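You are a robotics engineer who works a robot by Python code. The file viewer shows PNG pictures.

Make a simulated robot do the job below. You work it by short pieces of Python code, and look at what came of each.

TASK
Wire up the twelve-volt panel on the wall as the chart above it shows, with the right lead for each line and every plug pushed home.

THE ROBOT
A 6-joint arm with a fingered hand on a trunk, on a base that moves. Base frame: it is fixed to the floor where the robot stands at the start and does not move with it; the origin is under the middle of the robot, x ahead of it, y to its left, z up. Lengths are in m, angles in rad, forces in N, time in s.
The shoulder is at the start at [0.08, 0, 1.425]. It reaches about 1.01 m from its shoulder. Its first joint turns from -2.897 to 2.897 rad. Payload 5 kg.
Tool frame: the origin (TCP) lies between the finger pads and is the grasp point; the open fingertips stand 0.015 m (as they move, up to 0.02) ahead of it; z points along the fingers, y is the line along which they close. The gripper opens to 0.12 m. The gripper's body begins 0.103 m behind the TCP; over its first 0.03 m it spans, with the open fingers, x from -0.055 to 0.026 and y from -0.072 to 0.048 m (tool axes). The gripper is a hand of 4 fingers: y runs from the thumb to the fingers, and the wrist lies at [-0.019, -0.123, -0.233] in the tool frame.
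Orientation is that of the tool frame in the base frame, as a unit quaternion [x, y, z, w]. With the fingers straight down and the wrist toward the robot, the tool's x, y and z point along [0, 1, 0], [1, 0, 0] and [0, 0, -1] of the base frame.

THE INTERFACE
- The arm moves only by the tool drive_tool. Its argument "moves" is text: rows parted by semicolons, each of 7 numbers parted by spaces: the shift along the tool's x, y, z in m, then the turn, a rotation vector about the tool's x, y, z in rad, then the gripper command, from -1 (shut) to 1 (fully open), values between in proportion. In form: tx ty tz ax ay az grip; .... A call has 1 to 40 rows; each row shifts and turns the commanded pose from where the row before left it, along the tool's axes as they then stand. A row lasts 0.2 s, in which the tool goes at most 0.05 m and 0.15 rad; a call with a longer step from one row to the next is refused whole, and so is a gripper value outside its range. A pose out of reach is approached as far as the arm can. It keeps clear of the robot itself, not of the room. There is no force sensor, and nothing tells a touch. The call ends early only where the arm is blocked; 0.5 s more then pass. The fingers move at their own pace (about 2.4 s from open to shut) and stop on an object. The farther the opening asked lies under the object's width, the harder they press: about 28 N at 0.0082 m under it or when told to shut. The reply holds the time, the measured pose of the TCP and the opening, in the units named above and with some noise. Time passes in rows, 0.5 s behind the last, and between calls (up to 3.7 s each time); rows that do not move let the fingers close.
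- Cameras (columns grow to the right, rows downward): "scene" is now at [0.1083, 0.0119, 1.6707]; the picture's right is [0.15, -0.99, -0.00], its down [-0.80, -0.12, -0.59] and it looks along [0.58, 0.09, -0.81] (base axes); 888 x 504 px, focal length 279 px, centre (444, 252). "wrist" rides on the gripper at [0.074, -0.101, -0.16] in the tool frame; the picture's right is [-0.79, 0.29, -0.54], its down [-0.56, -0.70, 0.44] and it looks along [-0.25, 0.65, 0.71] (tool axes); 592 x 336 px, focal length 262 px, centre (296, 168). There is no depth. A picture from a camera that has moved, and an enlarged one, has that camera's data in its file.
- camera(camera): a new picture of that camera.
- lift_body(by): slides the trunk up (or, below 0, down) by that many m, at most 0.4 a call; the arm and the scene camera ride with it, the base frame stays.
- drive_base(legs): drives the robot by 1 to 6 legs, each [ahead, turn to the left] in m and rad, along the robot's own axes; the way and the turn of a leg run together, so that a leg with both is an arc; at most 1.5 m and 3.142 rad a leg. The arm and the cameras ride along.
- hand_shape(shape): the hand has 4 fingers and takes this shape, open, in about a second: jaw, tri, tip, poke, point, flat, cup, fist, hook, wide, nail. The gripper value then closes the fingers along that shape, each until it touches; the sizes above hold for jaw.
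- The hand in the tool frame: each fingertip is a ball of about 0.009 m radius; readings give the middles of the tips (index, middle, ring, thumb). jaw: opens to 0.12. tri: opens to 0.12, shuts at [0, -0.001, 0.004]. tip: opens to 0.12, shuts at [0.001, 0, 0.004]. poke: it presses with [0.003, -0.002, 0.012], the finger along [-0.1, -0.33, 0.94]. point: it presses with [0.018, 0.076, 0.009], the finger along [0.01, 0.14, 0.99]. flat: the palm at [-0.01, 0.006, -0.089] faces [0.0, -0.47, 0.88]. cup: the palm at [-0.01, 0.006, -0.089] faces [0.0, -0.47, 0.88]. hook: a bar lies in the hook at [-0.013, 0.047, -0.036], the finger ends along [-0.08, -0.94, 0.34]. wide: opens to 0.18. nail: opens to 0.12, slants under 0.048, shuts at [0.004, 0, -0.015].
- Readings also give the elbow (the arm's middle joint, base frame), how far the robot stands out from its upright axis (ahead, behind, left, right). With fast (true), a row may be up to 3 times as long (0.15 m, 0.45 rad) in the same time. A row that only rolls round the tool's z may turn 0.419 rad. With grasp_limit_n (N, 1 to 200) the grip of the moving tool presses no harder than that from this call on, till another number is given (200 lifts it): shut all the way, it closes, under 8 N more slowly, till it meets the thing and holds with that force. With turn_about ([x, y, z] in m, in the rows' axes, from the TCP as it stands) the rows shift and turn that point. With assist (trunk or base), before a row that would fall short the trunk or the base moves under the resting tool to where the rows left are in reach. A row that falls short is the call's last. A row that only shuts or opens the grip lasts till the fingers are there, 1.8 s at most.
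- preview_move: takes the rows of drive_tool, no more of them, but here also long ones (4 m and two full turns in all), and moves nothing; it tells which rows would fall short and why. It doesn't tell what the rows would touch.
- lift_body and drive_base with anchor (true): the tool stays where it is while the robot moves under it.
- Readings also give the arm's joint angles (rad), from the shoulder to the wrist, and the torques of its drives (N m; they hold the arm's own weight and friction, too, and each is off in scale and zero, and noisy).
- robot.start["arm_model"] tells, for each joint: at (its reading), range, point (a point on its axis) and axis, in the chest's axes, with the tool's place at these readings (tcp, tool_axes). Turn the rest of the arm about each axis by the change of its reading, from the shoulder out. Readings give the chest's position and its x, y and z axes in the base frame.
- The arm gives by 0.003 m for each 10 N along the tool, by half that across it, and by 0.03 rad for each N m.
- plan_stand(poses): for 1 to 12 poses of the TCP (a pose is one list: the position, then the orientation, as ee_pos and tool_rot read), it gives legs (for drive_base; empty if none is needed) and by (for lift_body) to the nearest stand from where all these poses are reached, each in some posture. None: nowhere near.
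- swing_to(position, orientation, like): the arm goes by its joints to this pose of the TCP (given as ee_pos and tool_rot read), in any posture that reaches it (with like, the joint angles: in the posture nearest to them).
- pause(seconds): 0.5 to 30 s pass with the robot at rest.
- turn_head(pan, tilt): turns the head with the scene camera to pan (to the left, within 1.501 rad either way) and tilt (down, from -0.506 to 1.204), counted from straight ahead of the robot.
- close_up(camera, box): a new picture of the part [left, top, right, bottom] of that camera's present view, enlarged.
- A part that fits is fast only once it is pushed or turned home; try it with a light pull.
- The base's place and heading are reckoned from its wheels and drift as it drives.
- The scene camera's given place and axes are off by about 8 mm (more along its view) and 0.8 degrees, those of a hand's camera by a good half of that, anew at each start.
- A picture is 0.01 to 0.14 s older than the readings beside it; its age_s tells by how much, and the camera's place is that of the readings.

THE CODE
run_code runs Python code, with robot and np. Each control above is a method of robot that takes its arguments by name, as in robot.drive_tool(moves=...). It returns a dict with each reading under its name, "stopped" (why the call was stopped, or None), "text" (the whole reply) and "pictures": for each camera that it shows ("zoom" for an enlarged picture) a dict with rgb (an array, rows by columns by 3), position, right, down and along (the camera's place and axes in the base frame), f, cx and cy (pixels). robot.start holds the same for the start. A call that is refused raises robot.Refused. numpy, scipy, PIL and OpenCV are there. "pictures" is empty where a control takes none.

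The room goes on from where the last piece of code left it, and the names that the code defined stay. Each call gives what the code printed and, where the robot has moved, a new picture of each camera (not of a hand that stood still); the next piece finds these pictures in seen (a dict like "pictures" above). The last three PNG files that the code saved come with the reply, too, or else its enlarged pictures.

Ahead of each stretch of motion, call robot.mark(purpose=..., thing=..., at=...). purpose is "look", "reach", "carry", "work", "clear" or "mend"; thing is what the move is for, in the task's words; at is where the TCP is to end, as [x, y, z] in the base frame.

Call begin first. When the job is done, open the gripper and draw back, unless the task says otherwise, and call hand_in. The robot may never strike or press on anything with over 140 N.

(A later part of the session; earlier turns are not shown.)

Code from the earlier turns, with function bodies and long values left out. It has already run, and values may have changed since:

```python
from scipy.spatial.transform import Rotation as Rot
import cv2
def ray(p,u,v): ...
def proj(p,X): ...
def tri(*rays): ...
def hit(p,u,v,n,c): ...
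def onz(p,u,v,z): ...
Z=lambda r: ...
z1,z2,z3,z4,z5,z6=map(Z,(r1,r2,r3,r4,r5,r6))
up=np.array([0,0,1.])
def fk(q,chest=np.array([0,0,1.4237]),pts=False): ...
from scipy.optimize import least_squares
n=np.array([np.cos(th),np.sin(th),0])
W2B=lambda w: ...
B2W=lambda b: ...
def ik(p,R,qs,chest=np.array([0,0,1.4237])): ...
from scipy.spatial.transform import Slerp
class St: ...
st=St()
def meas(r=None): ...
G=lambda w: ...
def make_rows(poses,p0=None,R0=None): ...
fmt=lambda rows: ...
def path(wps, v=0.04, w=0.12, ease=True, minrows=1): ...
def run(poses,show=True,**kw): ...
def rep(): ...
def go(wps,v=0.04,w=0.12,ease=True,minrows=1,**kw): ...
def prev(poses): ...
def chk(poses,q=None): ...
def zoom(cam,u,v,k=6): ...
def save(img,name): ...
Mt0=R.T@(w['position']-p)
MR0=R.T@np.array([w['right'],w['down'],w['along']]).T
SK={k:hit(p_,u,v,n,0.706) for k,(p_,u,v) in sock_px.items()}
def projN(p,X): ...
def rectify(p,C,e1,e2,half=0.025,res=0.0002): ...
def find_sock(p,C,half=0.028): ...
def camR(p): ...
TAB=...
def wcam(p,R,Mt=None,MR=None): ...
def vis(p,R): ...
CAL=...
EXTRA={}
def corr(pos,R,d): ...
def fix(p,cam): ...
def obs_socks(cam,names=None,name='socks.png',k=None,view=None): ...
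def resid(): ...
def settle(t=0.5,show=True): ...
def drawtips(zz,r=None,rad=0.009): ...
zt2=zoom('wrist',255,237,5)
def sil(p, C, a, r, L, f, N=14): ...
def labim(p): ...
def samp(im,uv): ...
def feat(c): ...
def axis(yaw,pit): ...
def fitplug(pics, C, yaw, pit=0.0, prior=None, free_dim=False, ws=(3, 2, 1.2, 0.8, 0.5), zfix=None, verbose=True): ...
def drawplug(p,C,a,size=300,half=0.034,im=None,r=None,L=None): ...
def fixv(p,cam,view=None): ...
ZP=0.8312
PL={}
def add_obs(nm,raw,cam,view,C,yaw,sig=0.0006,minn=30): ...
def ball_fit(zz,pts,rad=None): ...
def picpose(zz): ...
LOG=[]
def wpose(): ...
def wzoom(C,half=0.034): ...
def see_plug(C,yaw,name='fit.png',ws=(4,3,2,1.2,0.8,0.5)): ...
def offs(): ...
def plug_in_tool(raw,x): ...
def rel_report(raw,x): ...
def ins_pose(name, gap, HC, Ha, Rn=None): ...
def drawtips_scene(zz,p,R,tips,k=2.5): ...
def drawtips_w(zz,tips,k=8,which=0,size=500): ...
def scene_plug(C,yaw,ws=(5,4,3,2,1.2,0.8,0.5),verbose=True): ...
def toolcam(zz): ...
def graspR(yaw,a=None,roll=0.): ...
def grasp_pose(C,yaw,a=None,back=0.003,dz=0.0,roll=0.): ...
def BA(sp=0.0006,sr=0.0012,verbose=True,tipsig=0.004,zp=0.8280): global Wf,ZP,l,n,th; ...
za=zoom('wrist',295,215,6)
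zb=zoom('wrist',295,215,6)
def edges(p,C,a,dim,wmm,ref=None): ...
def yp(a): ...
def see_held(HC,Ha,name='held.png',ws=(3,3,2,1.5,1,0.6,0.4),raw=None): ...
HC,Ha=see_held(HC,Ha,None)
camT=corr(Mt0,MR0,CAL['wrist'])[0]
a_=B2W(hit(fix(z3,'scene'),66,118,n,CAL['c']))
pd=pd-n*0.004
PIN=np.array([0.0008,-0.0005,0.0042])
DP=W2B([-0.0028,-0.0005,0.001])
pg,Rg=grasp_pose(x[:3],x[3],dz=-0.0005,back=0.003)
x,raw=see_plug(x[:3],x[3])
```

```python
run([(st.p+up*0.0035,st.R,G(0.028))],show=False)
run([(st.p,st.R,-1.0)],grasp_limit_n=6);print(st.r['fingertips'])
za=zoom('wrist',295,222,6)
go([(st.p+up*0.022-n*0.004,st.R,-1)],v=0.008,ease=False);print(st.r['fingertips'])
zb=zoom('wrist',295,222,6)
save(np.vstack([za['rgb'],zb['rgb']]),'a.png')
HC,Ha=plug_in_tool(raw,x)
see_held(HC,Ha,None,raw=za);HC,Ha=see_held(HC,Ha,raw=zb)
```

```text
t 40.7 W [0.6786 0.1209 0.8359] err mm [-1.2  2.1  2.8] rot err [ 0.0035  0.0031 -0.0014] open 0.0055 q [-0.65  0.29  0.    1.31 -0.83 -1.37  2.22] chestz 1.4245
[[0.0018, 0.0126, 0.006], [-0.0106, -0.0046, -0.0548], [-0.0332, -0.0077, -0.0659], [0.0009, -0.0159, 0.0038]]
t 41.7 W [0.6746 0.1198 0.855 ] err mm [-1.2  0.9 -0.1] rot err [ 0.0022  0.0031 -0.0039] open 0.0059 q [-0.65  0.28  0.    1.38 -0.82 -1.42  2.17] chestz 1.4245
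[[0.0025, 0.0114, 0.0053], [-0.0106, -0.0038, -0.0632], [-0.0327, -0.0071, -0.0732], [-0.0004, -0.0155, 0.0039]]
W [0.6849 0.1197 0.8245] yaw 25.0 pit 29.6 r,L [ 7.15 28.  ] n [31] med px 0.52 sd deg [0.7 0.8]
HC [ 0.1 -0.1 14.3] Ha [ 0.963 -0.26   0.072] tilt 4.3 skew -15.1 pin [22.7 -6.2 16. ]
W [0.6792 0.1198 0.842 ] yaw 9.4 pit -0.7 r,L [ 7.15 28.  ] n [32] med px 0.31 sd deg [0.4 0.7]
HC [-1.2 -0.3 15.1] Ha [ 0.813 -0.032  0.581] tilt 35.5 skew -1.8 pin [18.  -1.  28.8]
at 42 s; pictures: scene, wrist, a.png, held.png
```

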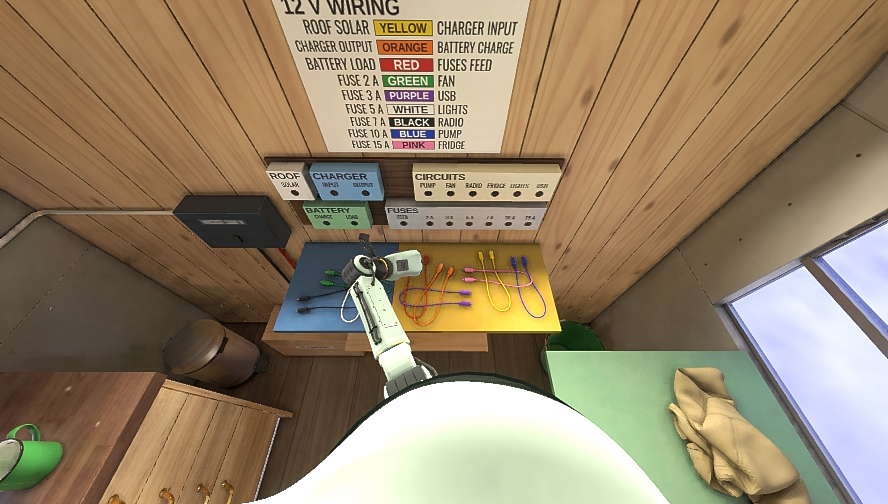

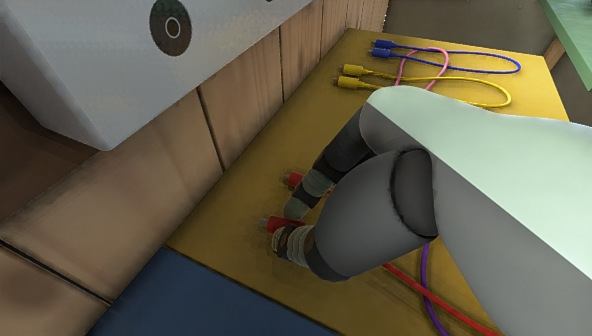

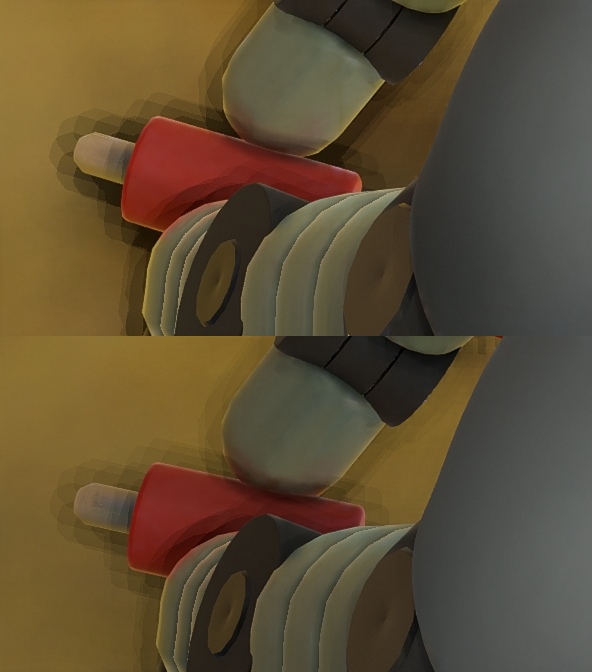

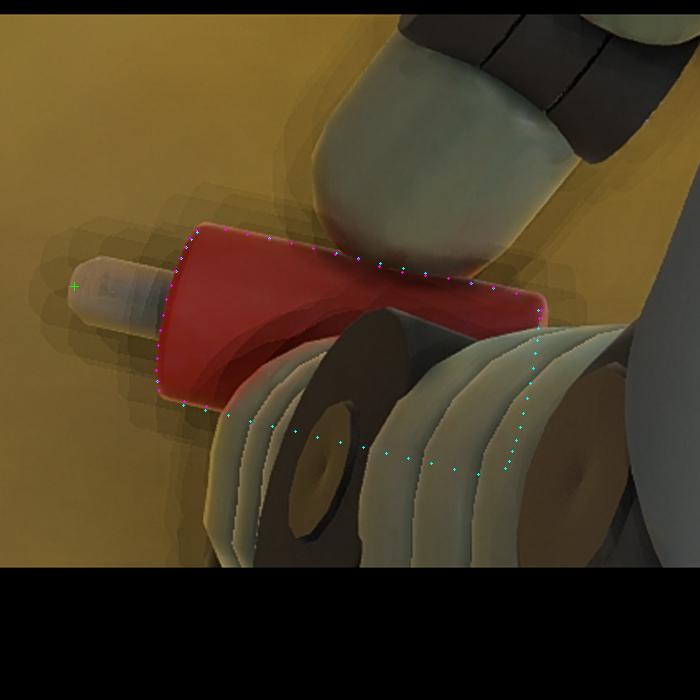

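```python
from scipy.spatial import ConvexHull
PROF=dict(rb=0.00715,L=0.028,ff=0.0006,fr=0.0012,rp=0.00275,Lp=0.0094)
def parts(P):
    h=P['L']/2;r=P['rb'];k=1-np.sqrt(.5)
    body=[(-h,r-P['fr']),(-h+k*P['fr'],r-k*P['fr']),(-h+P['fr'],r),(h-P['ff'],r),(h-k*P['ff'],r-k*P['ff']),(h,r-P['ff'])]
    t=h+P['Lp'];pin=[(h,P['rp']),(t-0.0023,P['rp']),(t-0.0007,P['rp']*0.76),(t,P['rp']*0.48)]
    return np.array(body),np.array(pin)
ANG=np.linspace(0,2*np.pi,72,endpoint=False)
def basis(p,C,a):
    c=p['position']-C;e1=c-a*(c@a);e1/=np.linalg.norm(e1);return np.array([a,e1,np.cross(a,e1)])
def outline(p,C,a,prof,step):
    B=basis(p,C,a);M=np.array([[s,r*np.cos(t),r*np.sin(t)] for s,r in prof for t in ANG]);uv=projN(p,C+M@B);h=ConvexHull(uv).vertices;h=np.r_[h,h[0]]
    d=np.r_[0,np.cumsum(np.linalg.norm(np.diff(uv[h],axis=0),axis=1))];t=np.arange(0,d[-1],step);j=np.clip(np.searchsorted(d,t,side='right')-1,0,len(h)-2);w=((t-d[j])/(d[j+1]-d[j]))[:,None]
    m=M[h[j]]*(1-w)+M[h[j+1]]*w;T=uv[h[j+1]]-uv[h[j]];T/=np.linalg.norm(T,axis=1)[:,None]
    return m,projN(p,C+m@B),np.c_[T[:,1],-T[:,0]],uv[h]
def inpoly(poly,pts,margin=0):
    c_=poly.astype(np.float32).reshape(-1,1,2);return np.array([cv2.pointPolygonTest(c_,(float(u),float(v)),True)>-margin for u,v in pts])
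def edges2(p,C,a,wmm,P,usepin=True):
    sc=p['f']/((C-p['position'])@p['along']);body,pin=parts(P);step=max(2,0.0007*sc);im=labim(p);B=basis(p,C,a)
    mb,ub,nb,hb=outline(p,C,a,body,step);mp,upx,npn,hp=outline(p,C,a,pin,step)
    kb=~((mb[:,0]<-P['L']/2+0.0013)&(np.abs(mb[:,2])<0.0054))&~inpoly(hp,ub,0.0005*sc)
    kp=~inpoly(hb,upx,0.001*sc)&(mp[:,0]>P['L']/2+0.002)&usepin
    m=np.vstack([mb[kb],mp[kp]]);uv=np.vstack([ub[kb],upx[kp]]);nr=np.vstack([nb[kb],npn[kp]]);isp=np.r_[np.zeros(kb.sum(),bool),np.ones(kp.sum(),bool)]
    w=max(2.0,wmm*1e-3*sc);ts=np.arange(-w-1,w+1.01,0.25)
    F=feat(samp(im,uv[:,None,:]+ts[None,:,None]*nr[:,None,:]))
    g=np.linalg.norm(F[:,8:]-F[:,:-8],axis=-1);tm=ts[4:-4];j=(g*np.exp(-0.5*(tm/(1.2*w))**2)).argmax(1);t=np.zeros(len(j));gm=g[np.arange(len(j)),j]
    for i,jj in enumerate(j):
        lo,hi=max(0,jj-8),min(len(tm),jj+9);ww=np.maximum(g[i,lo:hi]-0.6*g[i,jj],0)+1e-9;t[i]=(tm[lo:hi]*ww).sum()/ww.sum()
    pe=uv+nr*t[:,None];H_,W_=p['rgb'].shape[:2]
    inner=feat(samp(im,(pe-nr*max(2.5,0.0008*sc))[:,None,:]))[:,0]
    X=np.array([[s,0.005,t_] for s in((0.009,0.011) if p.get('front') else (-0.008,0,0.008)) for t_ in(-0.004,-0.002,0.002,0.004)])
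    ref=np.median(feat(samp(im,projN(p,C+X@B)[:,None,:]))[:,0],0)
    dc=np.linalg.norm((inner-ref)*[1,1,1,0.5],axis=1)
    ok=(gm>0.035)&((dc<p.get('tol',0.42))|isp)&(pe[:,0]>3)&(pe[:,0]<W_-3)&(pe[:,1]>3)&(pe[:,1]<H_-3)&(j>0)&(j<len(tm)-1)
    if 'keep' in p: ok&=p['keep'](m,uv)
    return m[ok],nr[ok],pe[ok],isp[ok]
def fit2(pics,C,yaw,pit=0.,prior=None,zfix=None,ws=(2.5,2,1.5,1,0.7,0.5,0.4),free=(),verbose=True,P0=None):
    P0=P0 or PROF;x=np.r_[C,yaw,pit];x0=x.copy()
    for iw,wmm in enumerate(ws):
        Es=[edges2(p,x[:3],axis(x[3],x[4]),wmm,P0,wmm<1.6) for p in pics]
        def f(x):
            a=axis(x[3],x[4]);res=[((projN(p,x[:3]+m@basis(p,x[:3],a))-pe)*nr).sum(1)/np.where(isp,1.0,0.6) for p,(m,nr,pe,isp) in zip(pics,Es) if len(m)]
            return np.concatenate(res) if res else np.zeros(1)
        def pr(x):
            res=list((x[:3]-x0[:3])/0.01)+list((x[3:5]-x0[3:5])/0.2)
            if zfix is not None: res+=[(x[2]-zfix)/2e-5,x[4]/0.001]
            if prior: res+=list(prior(x[:3],axis(x[3],x[4])))
            return np.array(res)
        for it in range(4):
            wt=(1/np.sqrt(1+(f(x)/(max(1.5,wmm*3) if it else wmm*12))**2))*(0.6 if wmm<1.1 else 0.15)
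            s_=least_squares(lambda x:np.r_[f(x)*wt,pr(x)],x,x_scale=[1e-3]*3+[0.02]*2);x=s_.x
    rr=f(x);sd=np.sqrt(np.diag(np.linalg.pinv(s_.jac.T@s_.jac)))
    for p,e in zip(pics,Es): p['last']=e[2]
    if verbose: print('W',B2W(x[:3]),'yaw %.1f pit %.1f'%(np.degrees(x[3]),np.degrees(x[4])),'n',[(int((~e[3]).sum()),int(e[3].sum())) for e in Es],'med %.2f'%(np.median(np.abs(rr))*0.6),'sd',(sd[:3]*1000).round(1),np.degrees(sd[3:5]).round(1))
    return x
def draw2(p,C,a,size=700,half=0.028,marks=()):
    sc=p['f']/((C-p['position'])@p['along']);c2=proj(p,C+a*0.005);k=size/(2*half*sc);hh=int(size*0.36)
    M=np.array([[k,0,size/2-k*(c2[0]-0.5)-0.5],[0,k,hh-k*(c2[1]-0.5)-0.5]]);im=cv2.warpAffine(p['rgb'],M,(size,2*hh),flags=cv2.INTER_CUBIC)
    T=lambda uv:tuple(np.round((uv-c2)*k+[size/2,hh]-0.5).astype(int).tolist())
    for prof in parts(PROF):
        for u in outline(p,C,a,prof,max(3,0.0012*sc))[1]: cv2.circle(im,T(u),1,(0,255,255),-1)
    for u in p.get('last',[]): cv2.circle(im,T(u),1,(255,0,255),-1)
    for X in marks: cv2.drawMarker(im,T(proj(p,X)),(0,255,0),0,10)
    return im
def see_held(HC,Ha,name='held.png',ws=(2.5,2,1.5,1,0.7,0.5,0.4),raw=None,ysig=0.002,hide=True):
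    if raw is None:
        q=toolcam(dict(f=261.6,cx=296.,cy=168.));raw=zoom('wrist',*proj(q,HC+Ha*0.004),6)
    p=fix(raw,'wrist');p['front']=True;P,R=picpose(raw);ft=np.array(st.r['fingertips']);ym=(ft[0,1]-0.0087+ft[3,1]+0.0107)/2
    if hide:
        sd_=np.sign(basis(p,P+R@HC,R@Ha)[2]@R[:,1])
        p['keep']=lambda m,uv:~((m[:,2]*sd_<0.003)&(m[:,0]<0.0085))&~((m[:,2]*sd_>0)&(np.abs(m[:,0]+0.002)<0.005))
    x=fit2([p],P+R@HC,*yp(R@Ha),ws=ws,prior=lambda C,a:[((R.T@(C-P))[1]-ym)/ysig])
    HC,Ha=plug_in_tool(raw,x)
    print('HC',(HC*1000).round(1),'tilt %.1f skew %.1f'%(np.degrees(np.arctan2(Ha[2],Ha[0])),np.degrees(np.arcsin(Ha[1]))),'pin',((HC+Ha*0.0234)*1000).round(1),'ym %.1f'%(ym*1000))
    if name: save(draw2(p,x[:3],axis(x[3],x[4]),900),name)
    return HC,Ha
HC0,Ha0=plug_in_tool(raw,x)
pp=fix(raw,'wrist');xx=fit2([pp],x[:3],x[3]);save(draw2(pp,xx[:3],axis(xx[3],xx[4]),900),'fit.png');print(plug_in_tool(raw,xx))
see_held(HC0,Ha0,None,raw=za);see_held(HC0,Ha0,None,raw=zb)
settle(0.5)
HC,Ha=see_held(HC0,Ha0)
```

```text
W [0.6826 0.1198 0.8277] yaw 7.2 pit -1.2 n [(93, 24)] med 0.19 sd [0.2 0.2 0.5] [0.6 1.1]
(array([0.001 , 0.0004, 0.0098]), array([0.8037, 0.0094, 0.5949]))
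W [0.6834 0.1218 0.8285] yaw 5.2 pit -1.0 n [(46, 23)] med 0.38 sd [0.2 0.3 0.6] [0.5 0.8]
HC [ 1.3 -2.4 10.3] tilt 36.0 skew 2.4 pin [20.2 -1.5 24.1] ym -1.0
W [0.6789 0.119  0.8446] yaw 2.9 pit 7.6 n [(22, 6)] med 0.54 sd [0.3 0.4 0.8] [1.2 2.4]
HC [-0.   0.5 12.7] tilt 27.2 skew 4.7 pin [20.7  2.4 23.4] ym -1.0
t 42.2 W [0.6747 0.12   0.855 ] err mm [-1.1  1.1 -0.1] rot err [ 0.0022  0.0031 -0.0039] open 0.0059 q [-0.65  0.28  0.    1.38 -0.82 -1.42  2.17] chestz 1.4245
W [0.6789 0.1197 0.8446] yaw 2.9 pit 5.3 n [(28, 5)] med 0.75 sd [0.3 0.3 0.7] [1.3 2.6]
HC [-0.1  0.1 12.7] tilt 29.6 skew 4.7 pin [20.2  2.  24.2] ym -1.0
at 42 s; pictures: scene, wrist, fit.png, held.png
```

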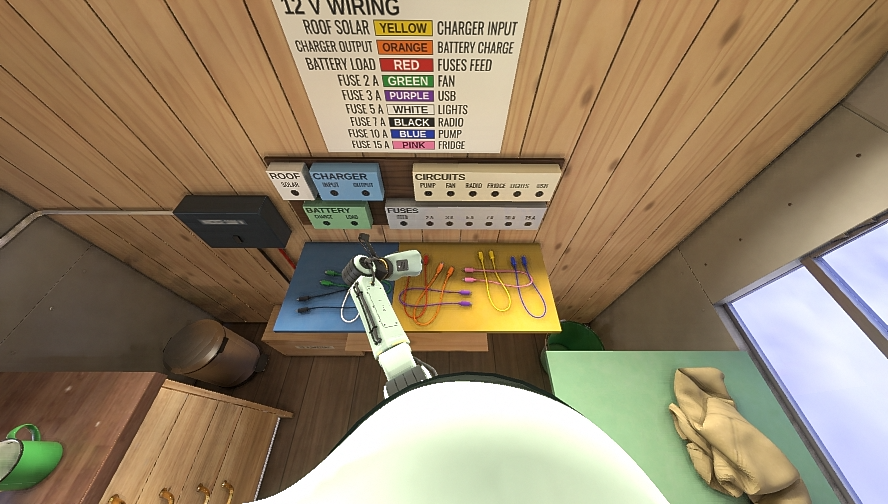

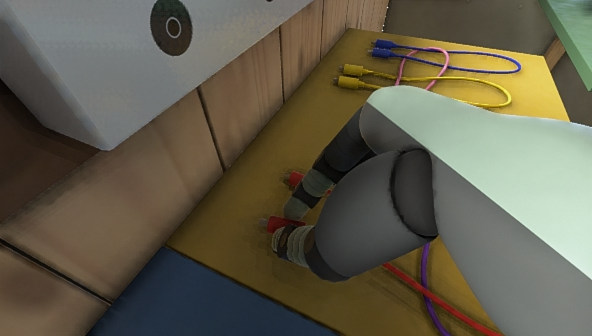

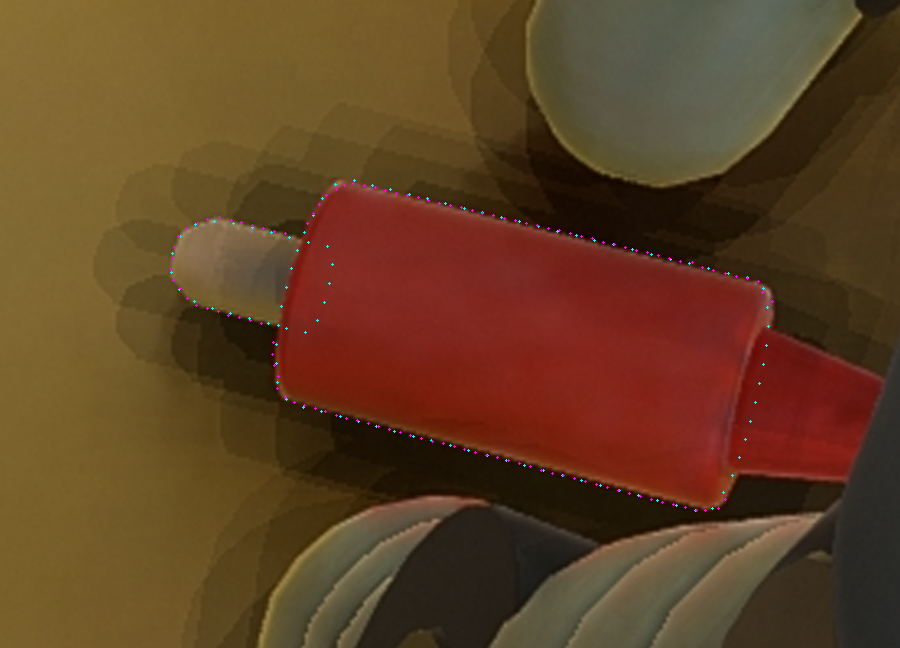

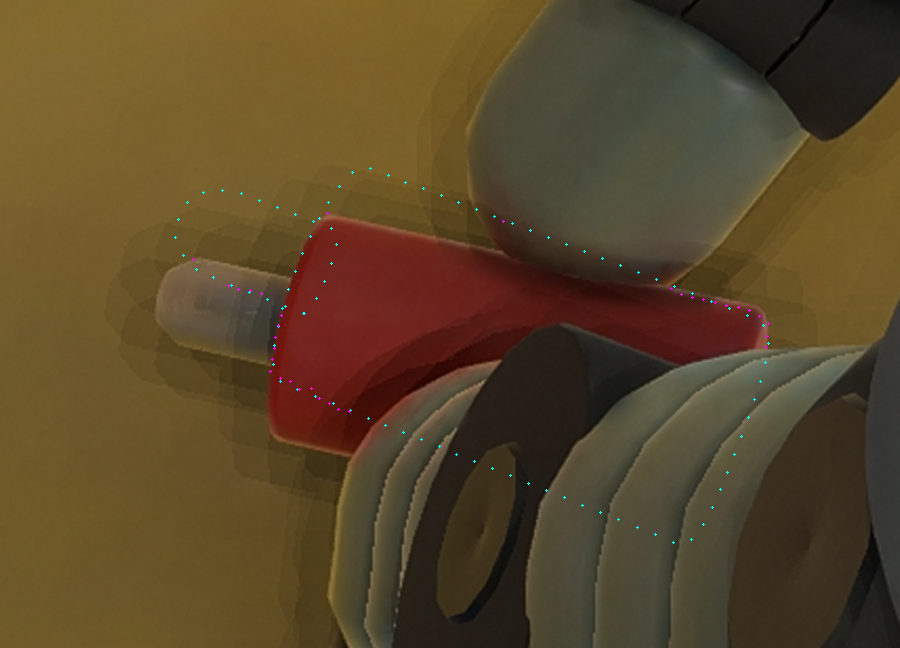

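```python
def coarse(p,C,a,dt=0.005,dang=14,keep=None,ds=0.004):
    sc=p['f']/((C-p['position'])@p['along']);body,pin=parts(PROF);B=basis(p,C,a)
    mb,ub,nb,hb=outline(p,C,a,body,0.0012*sc);mp,upx,npn,hp=outline(p,C,a,pin,0.0012*sc)
    kb=~((mb[:,0]<-0.0127)&(np.abs(mb[:,2])<0.0054))&~inpoly(hp,ub,0.0005*sc);kp=~inpoly(hb,upx,0.001*sc)&(mp[:,0]>0.016)
    m=np.vstack([mb[kb],mp[kp]]);nr=np.vstack([nb[kb],npn[kp]])
    if keep: k=keep(m,None);m,nr=m[k],nr[k]
    F=cv2.GaussianBlur(feat(labim(p)).astype(np.float32),(0,0),max(0.8,0.00025*sc));d=max(1.5,0.0005*sc)
    best=(-1,);S,T=np.meshgrid(np.arange(-ds,ds+1e-9,0.0005),np.arange(-dt,dt+1e-9,0.0005));S,T=S.ravel(),T.ravel()
    c2=proj(p,C);ja=(proj(p,C+B[0]*1e-3)-c2)/1e-3;jb=(proj(p,C+B[2]*1e-3)-c2)/1e-3;sh=np.outer(S,ja)+np.outer(T,jb)
    for an in np.radians(np.arange(-dang,dang+0.1,2)):
        Rm=Rot.from_rotvec(B[1]*an).as_matrix();uv=projN(p,C+m@B@Rm.T)[None]+sh[:,None,:]
        g=np.linalg.norm(samp(F,uv+nr*d)-samp(F,uv-nr*d),axis=-1);s=np.sqrt(np.minimum(g,0.6)).mean(1);j=s.argmax()
        if s[j]>best[0]:best=(s[j],C+B[0]*S[j]+B[2]*T[j],Rm@a)
    return best[1],best[2]
def see_held(HC,Ha,name='held.png',ws=(1.2,1,0.7,0.5,0.4,0.4),raw=None,ysig=0.002,search=True):
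    if raw is None:
        q=toolcam(dict(f=261.6,cx=296.,cy=168.));raw=zoom('wrist',*proj(q,HC+Ha*0.004),6)
    p=fix(raw,'wrist');p['front']=True;P,R=picpose(raw);ft=np.array(st.r['fingertips']);ym=(ft[0,1]-0.0087+ft[3,1]+0.0107)/2
    sd_=np.sign(basis(p,P+R@HC,R@Ha)[2]@R[:,1])
    p['keep']=lambda m,uv:~((m[:,2]*sd_<0.003)&(m[:,0]<0.0085))&~((m[:,2]*sd_>0)&(np.abs(m[:,0]+0.002)<0.005))
    C,a=P+R@HC,R@Ha
    if search: C,a=coarse(p,C,a,keep=p['keep'])
    x=fit2([p],C,*yp(a),ws=ws,prior=lambda C,a:[((R.T@(C-P))[1]-ym)/ysig])
    HC,Ha=plug_in_tool(raw,x)
    print('HC',(HC*1000).round(1),'tilt %.1f skew %.1f'%(np.degrees(np.arctan2(Ha[2],Ha[0])),np.degrees(np.arcsin(Ha[1]))),'pin',((HC+Ha*0.0234)*1000).round(1),'ym %.1f'%(ym*1000))
    if name: save(draw2(p,x[:3],axis(x[3],x[4]),800),name)
    return HC,Ha
see_held(HC0,Ha0,None,raw=za);see_held(HC0,Ha0,None,raw=zb)
HC,Ha=see_held(HC0,Ha0)
```

```text
W [0.6834 0.1218 0.8285] yaw 5.2 pit -1.0 n [(46, 22)] med 0.39 sd [0.2 0.3 0.6] [0.5 0.8]
HC [ 1.3 -2.5 10.3] tilt 36.0 skew 2.4 pin [20.2 -1.5 24. ] ym -1.0
W [0.6811 0.1173 0.8373] yaw 11.1 pit 2.1 n [(46, 25)] med 0.47 sd [0.3 0.3 0.6] [0.5 0.8]
HC [-2.6  2.5 19.9] tilt 32.7 skew -3.5 pin [17.1  1.1 32.5] ym -1.0
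W [0.6813 0.1176 0.8373] yaw 11.3 pit 2.3 n [(46, 25)] med 0.40 sd [0.4 0.4 0.8] [0.5 0.8]
HC [-2.6  2.5 19.9] tilt 32.6 skew -3.6 pin [17.1  1.  32.5] ym -1.0
at 42 s; pictures: held.png
```

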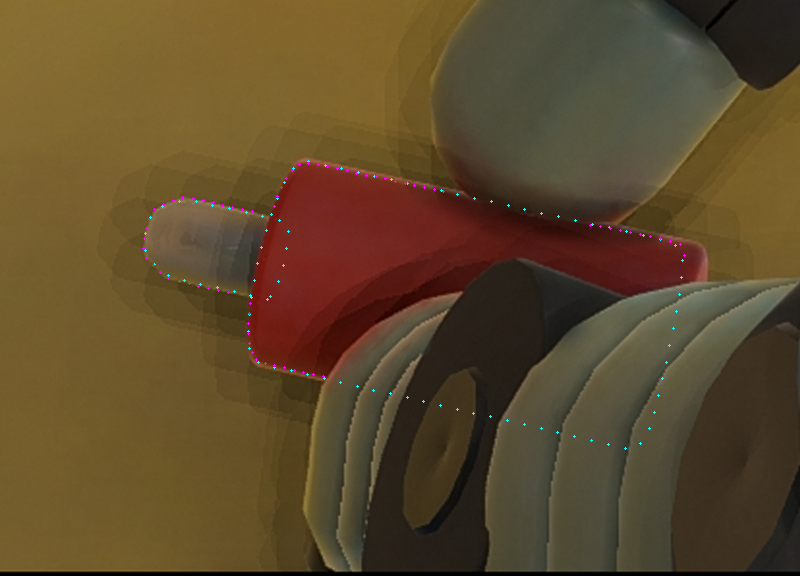

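```python
for d in (0.0,0.004,0.008,0.012):
    los=(HC-camT)/np.linalg.norm(HC-camT)
    h2,a2=see_held(HC-los*d,Ha,'h%d.png'%(d*1000),raw=zb,search=False,ws=(1.2,1,0.7,0.5))
save(cv2.resize(zb['rgb'][90:270,50:400],None,fx=3,fy=3,interpolation=cv2.INTER_CUBIC),'a.png')
save(cv2.resize(za['rgb'][90:270,50:400],None,fx=3,fy=3,interpolation=cv2.INTER_CUBIC),'b.png')
```

```text
W [0.6814 0.1169 0.8365] yaw 11.3 pit 2.4 n [(47, 25)] med 0.38 sd [0.3 0.3 0.7] [0.5 0.8]
HC [-2.8  2.9 20.7] tilt 32.4 skew -3.7 pin [16.9  1.4 33.2] ym -1.0
W [0.6814 0.1169 0.8365] yaw 11.3 pit 2.4 n [(47, 25)] med 0.39 sd [0.3 0.3 0.7] [0.5 0.8]
HC [-2.8  2.9 20.6] tilt 32.4 skew -3.7 pin [16.9  1.4 33.2] ym -1.0
W [0.6814 0.1169 0.8366] yaw 11.3 pit 2.4 n [(47, 25)] med 0.40 sd [0.3 0.3 0.7] [0.5 0.8]
HC [-2.8  2.8 20.6] tilt 32.4 skew -3.7 pin [16.9  1.3 33.1] ym -1.0
W [0.6811 0.1173 0.8373] yaw 11.1 pit 2.1 n [(46, 25)] med 0.46 sd [0.3 0.3 0.6] [0.5 0.8]
HC [-2.6  2.5 19.9] tilt 32.7 skew -3.5 pin [17.1  1.1 32.5] ym -1.0
at 42 s; pictures: h12.png, a.png, b.png
```

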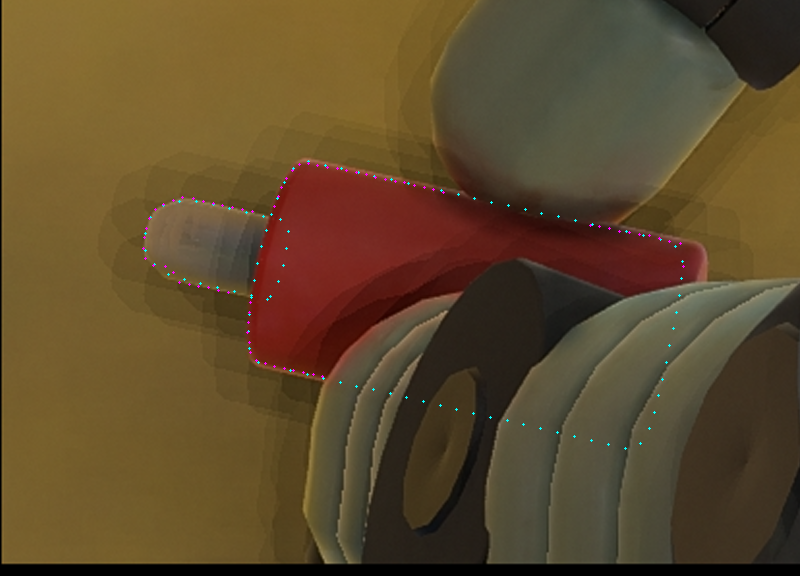

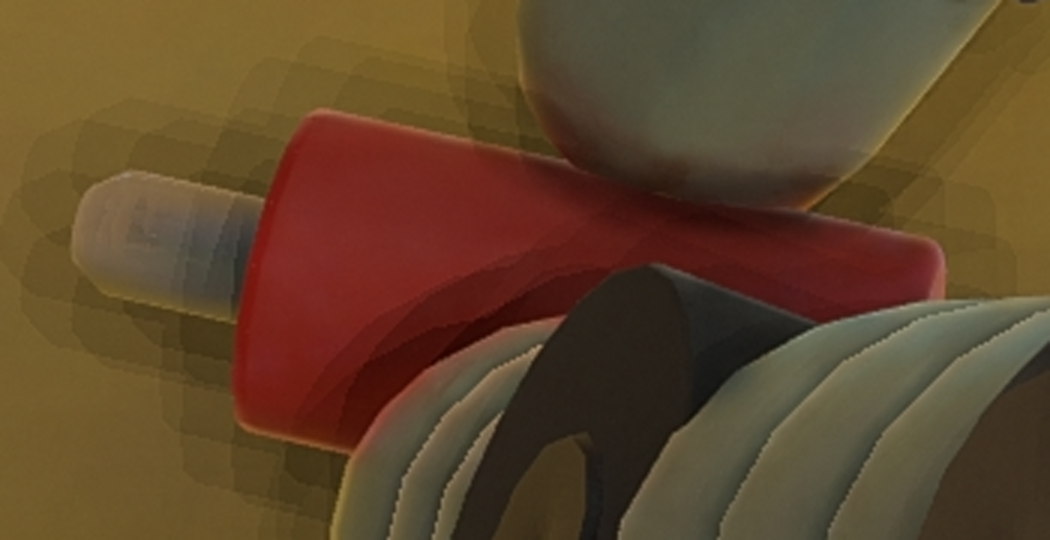

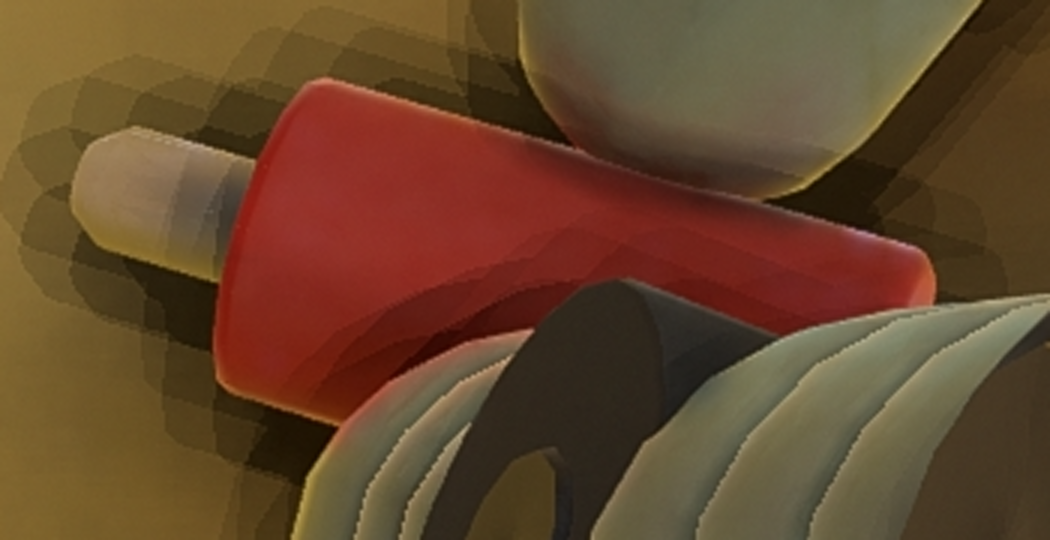

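```python
def prof_resid(p,x):
    a=axis(x[3],x[4]);m,nr,pe,isp=edges2(p,x[:3],a,0.6,PROF);X=x[:3]+m@basis(p,x[:3],a);sc=p['f']/((X-p['position'])@p['along'])
    r=-((projN(p,X)-pe)*nr).sum(1)/sc*1000
    side=(np.hypot(m[:,1],m[:,2])>0.0071)&(np.abs(m[:,0])<0.0127)
    for sg in (1,-1):
        print('  side',sg,[np.round(np.median(r[k]),2) if (k:=side&(m[:,2]*sg>0)&(m[:,0]>=s)&(m[:,0]<s+0.0043)).any() else None for s in np.arange(-0.013,0.012,0.0043)])
    for nm,k in [('front',~isp&(m[:,0]>0.0135)),('rear',m[:,0]<-0.0133),('pin side',isp&(m[:,0]<0.021)),('pin tip',isp&(m[:,0]>0.0228))]:
        if k.any():print('  ',nm,k.sum(),np.round(np.median(r[k]),2))
pp=fix(raw,'wrist');xx=fit2([pp],x[:3],x[3],zfix=ZP);prof_resid(pp,xx)
for f_,h in ((za,(HC0,Ha0)),):
    p=fix(f_,'wrist');p['front']=True;P,R=picpose(f_);xa=np.r_[P+R@np.array([0.0013,-0.0025,0.0103]),np.radians(5.2),np.radians(-1)];prof_resid(p,xa)
for k in ('pink1','pink2'):
    pp=fixv(TAB['w1'][1],'wrist',1);xx=fit2([pp],EXTRA[k],PL[k][3],zfix=ZP);prof_resid(pp,xx)
for k in ('red1','red2'):
    pp=fixv(zt2,'wrist',3);xx=fit2([pp],EXTRA[k],PL[k][3],zfix=ZP);prof_resid(pp,xx)
```

```text
W [0.6823 0.12   0.8281] yaw 7.8 pit -0.0 n [(93, 24)] med 0.25 sd [0.1 0.  0. ] [0.2 0.1]
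  side 1 [np.float64(-0.08), np.float64(-0.01), np.float64(0.02), np.float64(-0.01), np.float64(-0.06), np.float64(-0.16)]
  side -1 [np.float64(-0.02), np.float64(-0.01), np.float64(-0.02), np.float64(-0.03), np.float64(-0.03), np.float64(-0.08)]
   front 12 0.1
   rear 4 0.24
   pin side 12 0.1
   pin tip 6 -0.06
  side 1 [np.float64(0.05), np.float64(-0.2), np.float64(-0.48), np.float64(-0.01), np.float64(0.01), np.float64(-0.0)]
  side -1 [None, None, None, None, None, np.float64(-0.12)]
   front 12 0.04
   rear 3 0.1
   pin side 10 0.03
   pin tip 6 0.05
W [ 0.645  -0.0939  0.8281] yaw 87.4 pit -0.0 n [(109, 31)] med 0.11 sd [0.  0.1 0. ] [0.2 0.1]
  side 1 [np.float64(0.04), np.float64(0.04), np.float64(0.02), np.float64(0.02), np.float64(-0.0), np.float64(-0.03)]
  side -1 [np.float64(-0.01), np.float64(-0.01), np.float64(0.02), np.float64(0.03), np.float64(0.02), np.float64(0.0)]
   front 12 0.1
   rear 6 0.37
   pin side 17 0.06
   pin tip 7 -0.37
W [ 0.6053 -0.0922  0.8281] yaw 87.1 pit -0.0 n [(109, 31)] med 0.17 sd [0.  0.1 0. ] [0.2 0.1]
  side 1 [np.float64(0.05), np.float64(0.05), np.float64(0.06), np.float64(0.05), np.float64(0.03), np.float64(0.04)]
  side -1 [np.float64(0.05), np.float64(0.06), np.float64(0.03), np.float64(0.02), np.float64(0.02), np.float64(0.04)]
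   front 13 0.1
   rear 5 0.33
   pin side 18 0.0
   pin tip 7 -0.39
W [0.6908 0.1005 0.8281] yaw -1.4 pit -0.0 n [(95, 22)] med 0.15 sd [0.1 0.  0. ] [0.1 0.1]
  side 1 [np.float64(-0.06), np.float64(0.03), np.float64(0.04), np.float64(0.0), np.float64(-0.04), np.float64(-0.16)]
  side -1 [np.float64(-0.04), np.float64(0.01), np.float64(-0.01), np.float64(-0.01), np.float64(-0.01), np.float64(-0.02)]
   front 13 0.07
   rear 6 0.06
   pin side 10 0.04
   pin tip 6 -0.02
W [0.6899 0.0603 0.8281] yaw -1.4 pit -0.0 n [(94, 22)] med 0.28 sd [0.1 0.  0. ] [0.2 0.1]
  side 1 [np.float64(-0.07), np.float64(-0.09), np.float64(-0.06), np.float64(-0.07), np.float64(-0.08), np.float64(-0.14)]
  side -1 [np.float64(-0.11), np.float64(-0.05), np.float64(-0.05), np.float64(-0.06), np.float64(-0.05), np.float64(-0.07)]
   front 12 0.11
   rear 6 0.14
   pin side 10 0.08
   pin tip 6 -0.1
at 42 s; pictures: none, as the robot has not moved
```

```python
PROF.update(L=0.0282,Lp=0.0092,rp=0.0028)
def fit2(pics,C,yaw,pit=0.,prior=None,zfix=None,ws=(2.5,2,1.5,1,0.7,0.5,0.4),verbose=True):
    P0=PROF;x=np.r_[C,yaw,pit,0.];x0=x.copy()
    for iw,wmm in enumerate(ws):
        Es=[edges2(p,x[:3],axis(x[3],x[4]),wmm,P0,wmm<1.6) for p in pics];scs=[p['f']/((x[:3]-p['position'])@p['along']) for p in pics]
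        def f(x):
            a=axis(x[3],x[4]);res=[(((projN(p,x[:3]+m@basis(p,x[:3],a))-pe)*nr).sum(1)+x[5]*sc*(~isp&(np.abs(m[:,0])<0.0133)))/np.where(isp,1.2,0.6) for p,sc,(m,nr,pe,isp) in zip(pics,scs,Es) if len(m)]
            return np.concatenate(res) if res else np.zeros(1)
        def pr(x):
            res=list((x[:3]-x0[:3])/0.01)+list((x[3:5]-x0[3:5])/0.2)+[x[5]/0.00015]
            if zfix is not None: res+=[(x[2]-zfix)/2e-5,x[4]/0.001]
            if prior: res+=list(prior(x[:3],axis(x[3],x[4])))
            return np.array(res)
        for it in range(4):
            wt=(1/np.sqrt(1+(f(x)/(max(2.0,wmm*3) if it else wmm*12))**2))*(0.35 if wmm<1.1 else 0.15)
            s_=least_squares(lambda x:np.r_[f(x)*wt,pr(x)],x,x_scale=[1e-3]*3+[0.02]*2+[1e-4]);x=s_.x
    rr=f(x);sd=np.sqrt(np.diag(np.linalg.pinv(s_.jac.T@s_.jac)))
    for p,e in zip(pics,Es): p['last']=e[2]
    if verbose: print('W',B2W(x[:3]),'yaw %.1f pit %.1f'%(np.degrees(x[3]),np.degrees(x[4])),'n',[(int((~e[3]).sum()),int(e[3].sum())) for e in Es],'med %.2f'%(np.median(np.abs(rr))*0.6),'sd',(sd[:3]*1000).round(1),np.degrees(sd[3:5]).round(1),'dr %.2f'%(x[5]*1000))
    return x
YM=-0.0015
def see_held(HC,Ha,name='held.png',ws=(1.2,1,0.7,0.5,0.4,0.4),raw=None,ysig=0.0007,search=True):
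    if raw is None:
        q=toolcam(dict(f=261.6,cx=296.,cy=168.));raw=zoom('wrist',*proj(q,HC+Ha*0.004),6)
    p=fix(raw,'wrist');p['front']=True;P,R=picpose(raw);ft=np.array(st.r['fingertips']);ym=(ft[0,1]-0.0087+ft[3,1]+0.0107)/2
    sd_=np.sign(basis(p,P+R@HC,R@Ha)[2]@R[:,1])
    p['keep']=lambda m,uv:~((m[:,2]*sd_<0.003)&(m[:,0]<0.0085))&~((m[:,2]*sd_>0)&(np.abs(m[:,0]+0.003)<0.006))
    C,a=P+R@HC,R@Ha
    if search: C,a=coarse(p,C,a,keep=p['keep'])
    def prior(C,a):
        h=R.T@(C-P);b=R.T@a;s=(PIN-h)@b
        return [((h+b*s)[1]-YM)/ysig]
    x=fit2([p],C,*yp(a),ws=ws,prior=prior)
    HC,Ha=plug_in_tool(raw,x)
    print('HC',(HC*1000).round(1),'tilt %.1f skew %.1f'%(np.degrees(np.arctan2(Ha[2],Ha[0])),np.degrees(np.arcsin(Ha[1]))),'pin',((HC+Ha*0.0233)*1000).round(1),'ym %.1f'%(ym*1000))
    if name: save(draw2(p,x[:3],axis(x[3],x[4]),800),name)
    return HC,Ha
see_held(HC0,Ha0,None,raw=za);see_held(HC0,Ha0,None,raw=zb)
HC,Ha=see_held(HC0,Ha0)
```

```text
W [0.6838 0.1213 0.8275] yaw 5.8 pit -0.3 n [(44, 23)] med 0.17 sd [0.4 0.4 0.8] [0.8 1.4] dr -0.03
HC [ 1.  -1.9 11.3] tilt 35.3 skew 1.9 pin [20.  -1.1 24.7] ym -1.0
W [0.6785 0.1206 0.8441] yaw 10.8 pit 1.2 n [(46, 24)] med 0.20 sd [0.3 0.3 0.7] [0.8 1.4] dr -0.25
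HC [-0.5 -1.1 13.1] tilt 33.6 skew -3.1 pin [18.9 -2.4 25.9] ym -1.0
W [0.6786 0.1209 0.844 ] yaw 10.8 pit 1.2 n [(45, 24)] med 0.21 sd [0.3 0.3 0.8] [0.8 1.4] dr -0.25
HC [-0.5 -1.1 13.1] tilt 33.7 skew -3.1 pin [18.9 -2.4 26. ] ym -1.0
at 42 s; pictures: held.png
```

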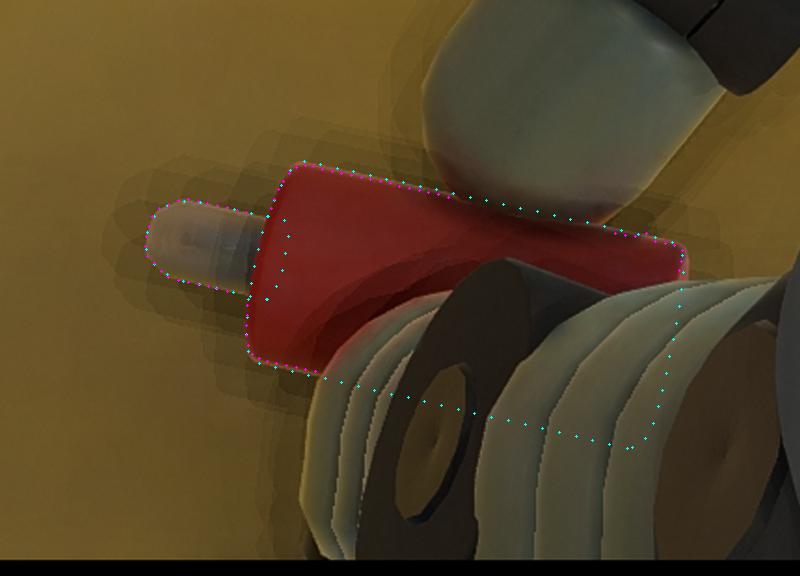

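```python
HC,Ha=np.array([-0.0001,-0.0015,0.0124]),Ha
LP=0.0233
def ins_pose(name,gap,HC,Ha,Rn=None):
    Rn=graspR(0) if Rn is None else Rn;a=Rn@Ha/np.linalg.norm(Ha);v=np.cross(a,n);R=Rot.from_rotvec(v/max(1e-9,np.linalg.norm(v))*np.arccos(np.clip(a@n,-1,1))).as_matrix()@Rn
    return SK[name]-n*(gap+LP)-R@HC,R
pi_,Ri=ins_pose('LOAD',0.010,HC,Ha);print(B2W(pi_),'cam',B2W(pi_+Ri@camT))
robot.mark(purpose='carry',thing='red lead to BATTERY LOAD',at=ins_pose('LOAD',-0.0092,HC,Ha)[0].round(3).tolist())
go([(W2B([0.645,0.20,0.94]),Ri,-1),(pi_-DP-n*0.015,Ri,-1),(pi_-DP,Ri,-1)],v=0.025)
settle(0.6);print(B2W(wpose()[0]),st.r['fingertips'],st.r['joint torques'])
HC,Ha=see_held(HC,Ha)
```

```text
[0.683  0.2853 0.9966] cam [0.66   0.3857 1.1679]
t 45.1 W [0.6854 0.2864 0.996 ] err mm [-0.4  0.6  0.4] rot err [ 0.003  -0.0038  0.0011] open 0.0001 q [-0.9   0.71  0.    1.09 -0.87 -1.84  2.35] chestz 1.425
t 45.7 W [0.6853 0.2862 0.9962] err mm [-0.4  0.4  0.6] rot err [ 0.0025 -0.0037  0.003 ] open 0.0001 q [-0.9   0.71  0.    1.09 -0.87 -1.84  2.35] chestz 1.425
[0.6825 0.2857 0.9956] [[0.0032, 0.0047, 0.0055], [-0.0103, -0.0024, -0.0686], [-0.0328, -0.005, -0.0781], [-0.0004, -0.0094, 0.0045]] [-2.72, 27.67, -1.11, 12.47, -1.74, -0.11, -0.23]
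W [0.6909 0.286  0.9947] yaw -10.1 pit -11.1 n [(19, 5)] med 0.74 sd [0.4 0.7 1.2] [1.  1.8] dr 0.04
HC [ 6.5 -0.8  5.4] tilt 45.1 skew 6.9 pin [22.8  2.  21.8] ym -1.3
at 46 s; pictures: scene, wrist, held.png
```

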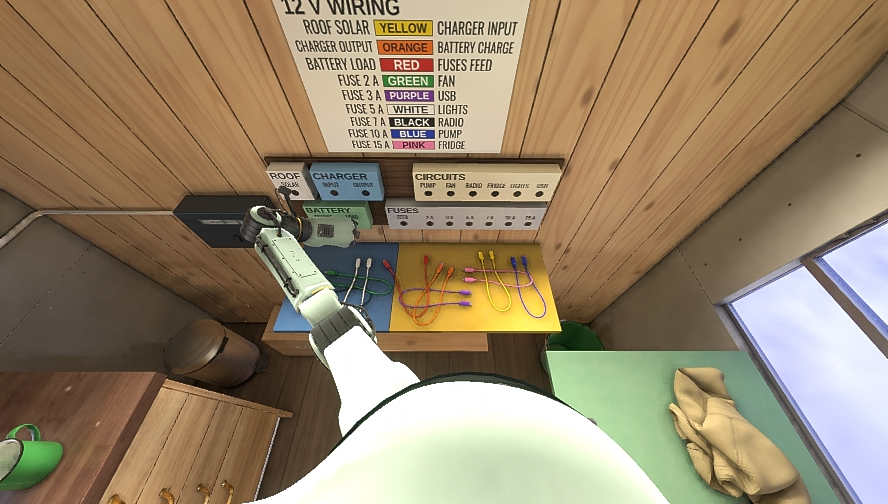

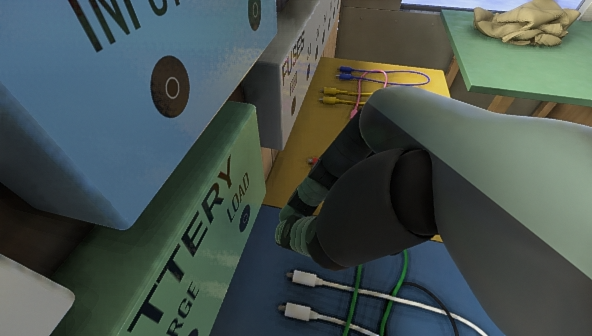

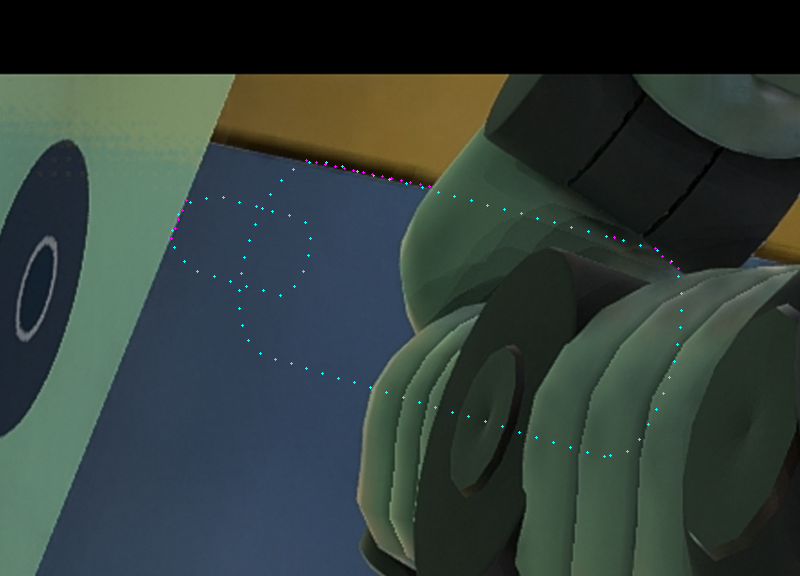

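```python
v=obs_socks('wrist',['INPUT','LOAD','OUTPUT'],name=None)
SC=lambda:fix(robot.camera(camera='scene')['pictures']['scene'],'scene')
zs=zoom('scene',420,283,4);save(zs['rgb'],'a.png')
```

```text
INPUT [-0.   1.3 -0.3] [21.6 21.8] 0.005
LOAD [0.  1.6 1.1] [21.5 21.7] 0.006
at 46 s; pictures: a.png
```

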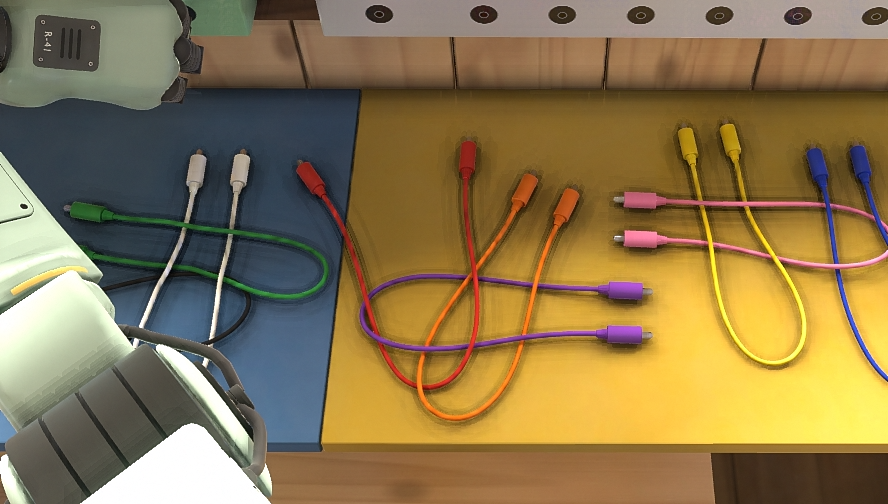

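```python
Ms=[];Rs=[]
for r_,pc,Rc,(pp_,Rp) in LOG:
    p,R=meas(r_);cp=pp_+Rp@Mt0;cR=Rp@MR0;Ms.append(R.T@(cp-p));Rs.append(R.T@cR)
Ms=np.array(Ms);print((Ms*1000).round(1));Mu=np.unique(Ms.round(4),axis=0)
print(np.array([Rot.from_matrix(MR0.T@x).as_rotvec() for x in Rs]).round(4))
Mt0=np.vstack([Mu,Mt0]).mean(0);MR0=Rot.from_matrix(np.array(Rs)).mean().as_matrix();print(Mt0)
BA();camT=corr(Mt0,MR0,CAL['wrist'])[0];print(camT)
def from_clicks(zs,tip,tail,name='fit.png'):
    q=fix(zs,'scene');A=onz(q,*tip,ZP);B=onz(q,*tail,ZP);d=B2W(A-B);return scene_plug((A+B)/2,np.arctan2(d[1],d[0]),name)
def scene_plug(C,yaw,name='fit.png',dt=0.005):
    p=fix(zoom('scene',*proj(SC(),C),6),'scene');C2,a=coarse(p,C,axis(yaw,0),dt=dt,ds=dt)
    d=C2-p['position'];C2=p['position']+d*(ZP-p['position'][2])/d[2];t=C2+a*0.01-p['position'];t=p['position']+t*(ZP-p['position'][2])/t[2]
    x=fit2([p],C2,yp(t-C2)[0],zfix=ZP,ws=(1.5,1.2,1,0.8))
    if name: save(draw2(p,x[:3],axis(x[3],0),500,0.05),name)
    return x
x=from_clicks(zs,(298,159),(325,196))
```

```text
[[  73.4 -103.2 -159.6]
 [  73.4 -103.2 -159.6]
 [  72.3 -100.1 -159.8]
 [  71.9 -101.8 -159.9]
 [  71.9 -101.8 -159.9]
 [  71.6 -100.2 -159.2]
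 [  71.6 -100.2 -159.2]
 [  72.1 -101.4 -159.8]
 [  73.3 -100.5 -161.2]
 [  72.6 -101.4 -160.3]
 [  70.8 -100.9 -161.4]
 [  72.  -101.4 -159.1]]
[[ 0.0031 -0.001  -0.0012]
 [ 0.0031 -0.001  -0.0012]
 [ 0.0017 -0.0009  0.0013]
 [ 0.0002  0.0004  0.0011]
 [ 0.0002  0.0004  0.0011]
 [ 0.001  -0.0001  0.0028]
 [ 0.001  -0.0001  0.0028]
 [ 0.0005 -0.0014 -0.0002]
 [-0.0017 -0.0019  0.0023]
 [ 0.0027 -0.0008  0.0012]
 [-0.0001 -0.0037  0.0001]
 [ 0.0003  0.0019  0.0014]]
[ 0.0725 -0.1013 -0.1598]
rms 0.31 max 1.6 ZP 0.8281 0.0005
wrist [ 0.0016 -0.0005  0.0027 -0.0039 -0.0025  0.0046] [0.0008 0.0005 0.0013 0.0009 0.0012 0.0015]
scene [-0.0079 -0.0062  0.0079 -0.001   0.0068 -0.0028]
panel [0.1518 0.7241 0.9861 1.1158] [0.0017 0.0006 0.0006 0.0008]
lat [ 0.4261  0.3137  0.2238  0.3787  0.2888  0.129   0.0441 -0.0198 -0.0837 -0.1476 -0.2115 -0.2754  0.044  -0.0197 -0.0836 -0.1476 -0.2115 -0.2753]
[ 0.0708 -0.0987 -0.159 ]
W [0.6682 0.203  0.8281] yaw 36.1 pit 0.0 n [(53, 10)] med 0.21 sd [0.4 0.3 0. ] [0.9 0.1] dr 0.10
at 46 s; pictures: fit.png
```

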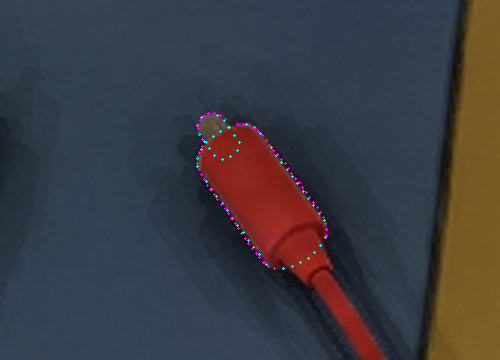

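```python
PIN=np.array([0.0036,-0.0005,-0.0160]);A0=np.radians(35);SKEW=np.radians(10);OPEN=G(0.027)
def grasp_pose(C,yaw,a=None,back=0.007,dz=0.0005,skew=None,side=0.):
    R=graspR(yaw+(SKEW if skew is None else skew),a);f=axis(yaw,0);return C-f*back+np.cross(up,f)*side+up*dz-R@PIN,R
def see_plug(C,yaw,name='fit.png',dt=0.004):
    raw=wzoom(C);p=fix(raw,'wrist');C2,a=coarse(p,C,axis(yaw,0),dt=dt,ds=dt,dang=8)
    d=C2-p['position'];C2=p['position']+d*(ZP-p['position'][2])/d[2];t=C2+a*0.01-p['position'];t=p['position']+t*(ZP-p['position'][2])/t[2]
    x=fit2([p],C2,yp(t-C2)[0],zfix=ZP,ws=(1.5,1,0.7,0.5))
    if name: save(draw2(p,x[:3],axis(x[3],0),700,0.04),name)
    return x,raw
robot.mark(purpose='mend',thing='red lead, first plug (dropped)',at=grasp_pose(x[:3],x[3])[0].round(3).tolist())
st.r=robot.hand_shape(shape='nail');st.g=1.0
pg,Rg=grasp_pose(x[:3],x[3])
ps=path([(W2B([0.655,0.23,0.92]),Slerp([0,1],Rot.from_matrix([st.R,Rg]))(0.6).as_matrix(),G(0.035)),(pg+up*0.035,Rg,OPEN)],v=0.03);print(chk(ps)[-1])
run(ps,grasp_limit_n=15);settle(0.7);print(st.r['fingertips'])
x,raw=see_plug(x[:3],x[3]);rel_report(raw,x)
```

```text
[-0.6046  0.1479  0.      1.5364 -0.5129 -0.9771  1.5616  0.    ]
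t 49.0 W [0.6658 0.2016 0.8492] err mm [-1.4 -1.4  0.8] rot err [-0.0012  0.0031  0.0046] open 0.0309 q [-0.6   0.14  0.    1.54 -0.51 -0.98  1.55] chestz 1.425
t 49.7 W [0.666  0.2019 0.8494] err mm [-1.3 -1.2  1. ] rot err [-0.0002  0.0021  0.0017] open 0.027 q [-0.6   0.14  0.    1.54 -0.51 -0.98  1.56] chestz 1.425
[[0.0039, 0.023, -0.0159], [-0.0116, -0.0038, -0.0559], [-0.0333, -0.0078, -0.0664], [0.003, -0.0225, -0.0156]]
W [0.6667 0.2037 0.8281] yaw 31.8 pit 0.0 n [(21, 22)] med 0.32 sd [0.2 0.2 0. ] [0.5 0.1] dr 0.07
tip 0 fwd/left/up mm [ -1.  -24.3  35.5]
tip 3 fwd/left/up mm [-12.8  19.6  34.8]
at 50 s; pictures: scene, wrist, fit.png
```

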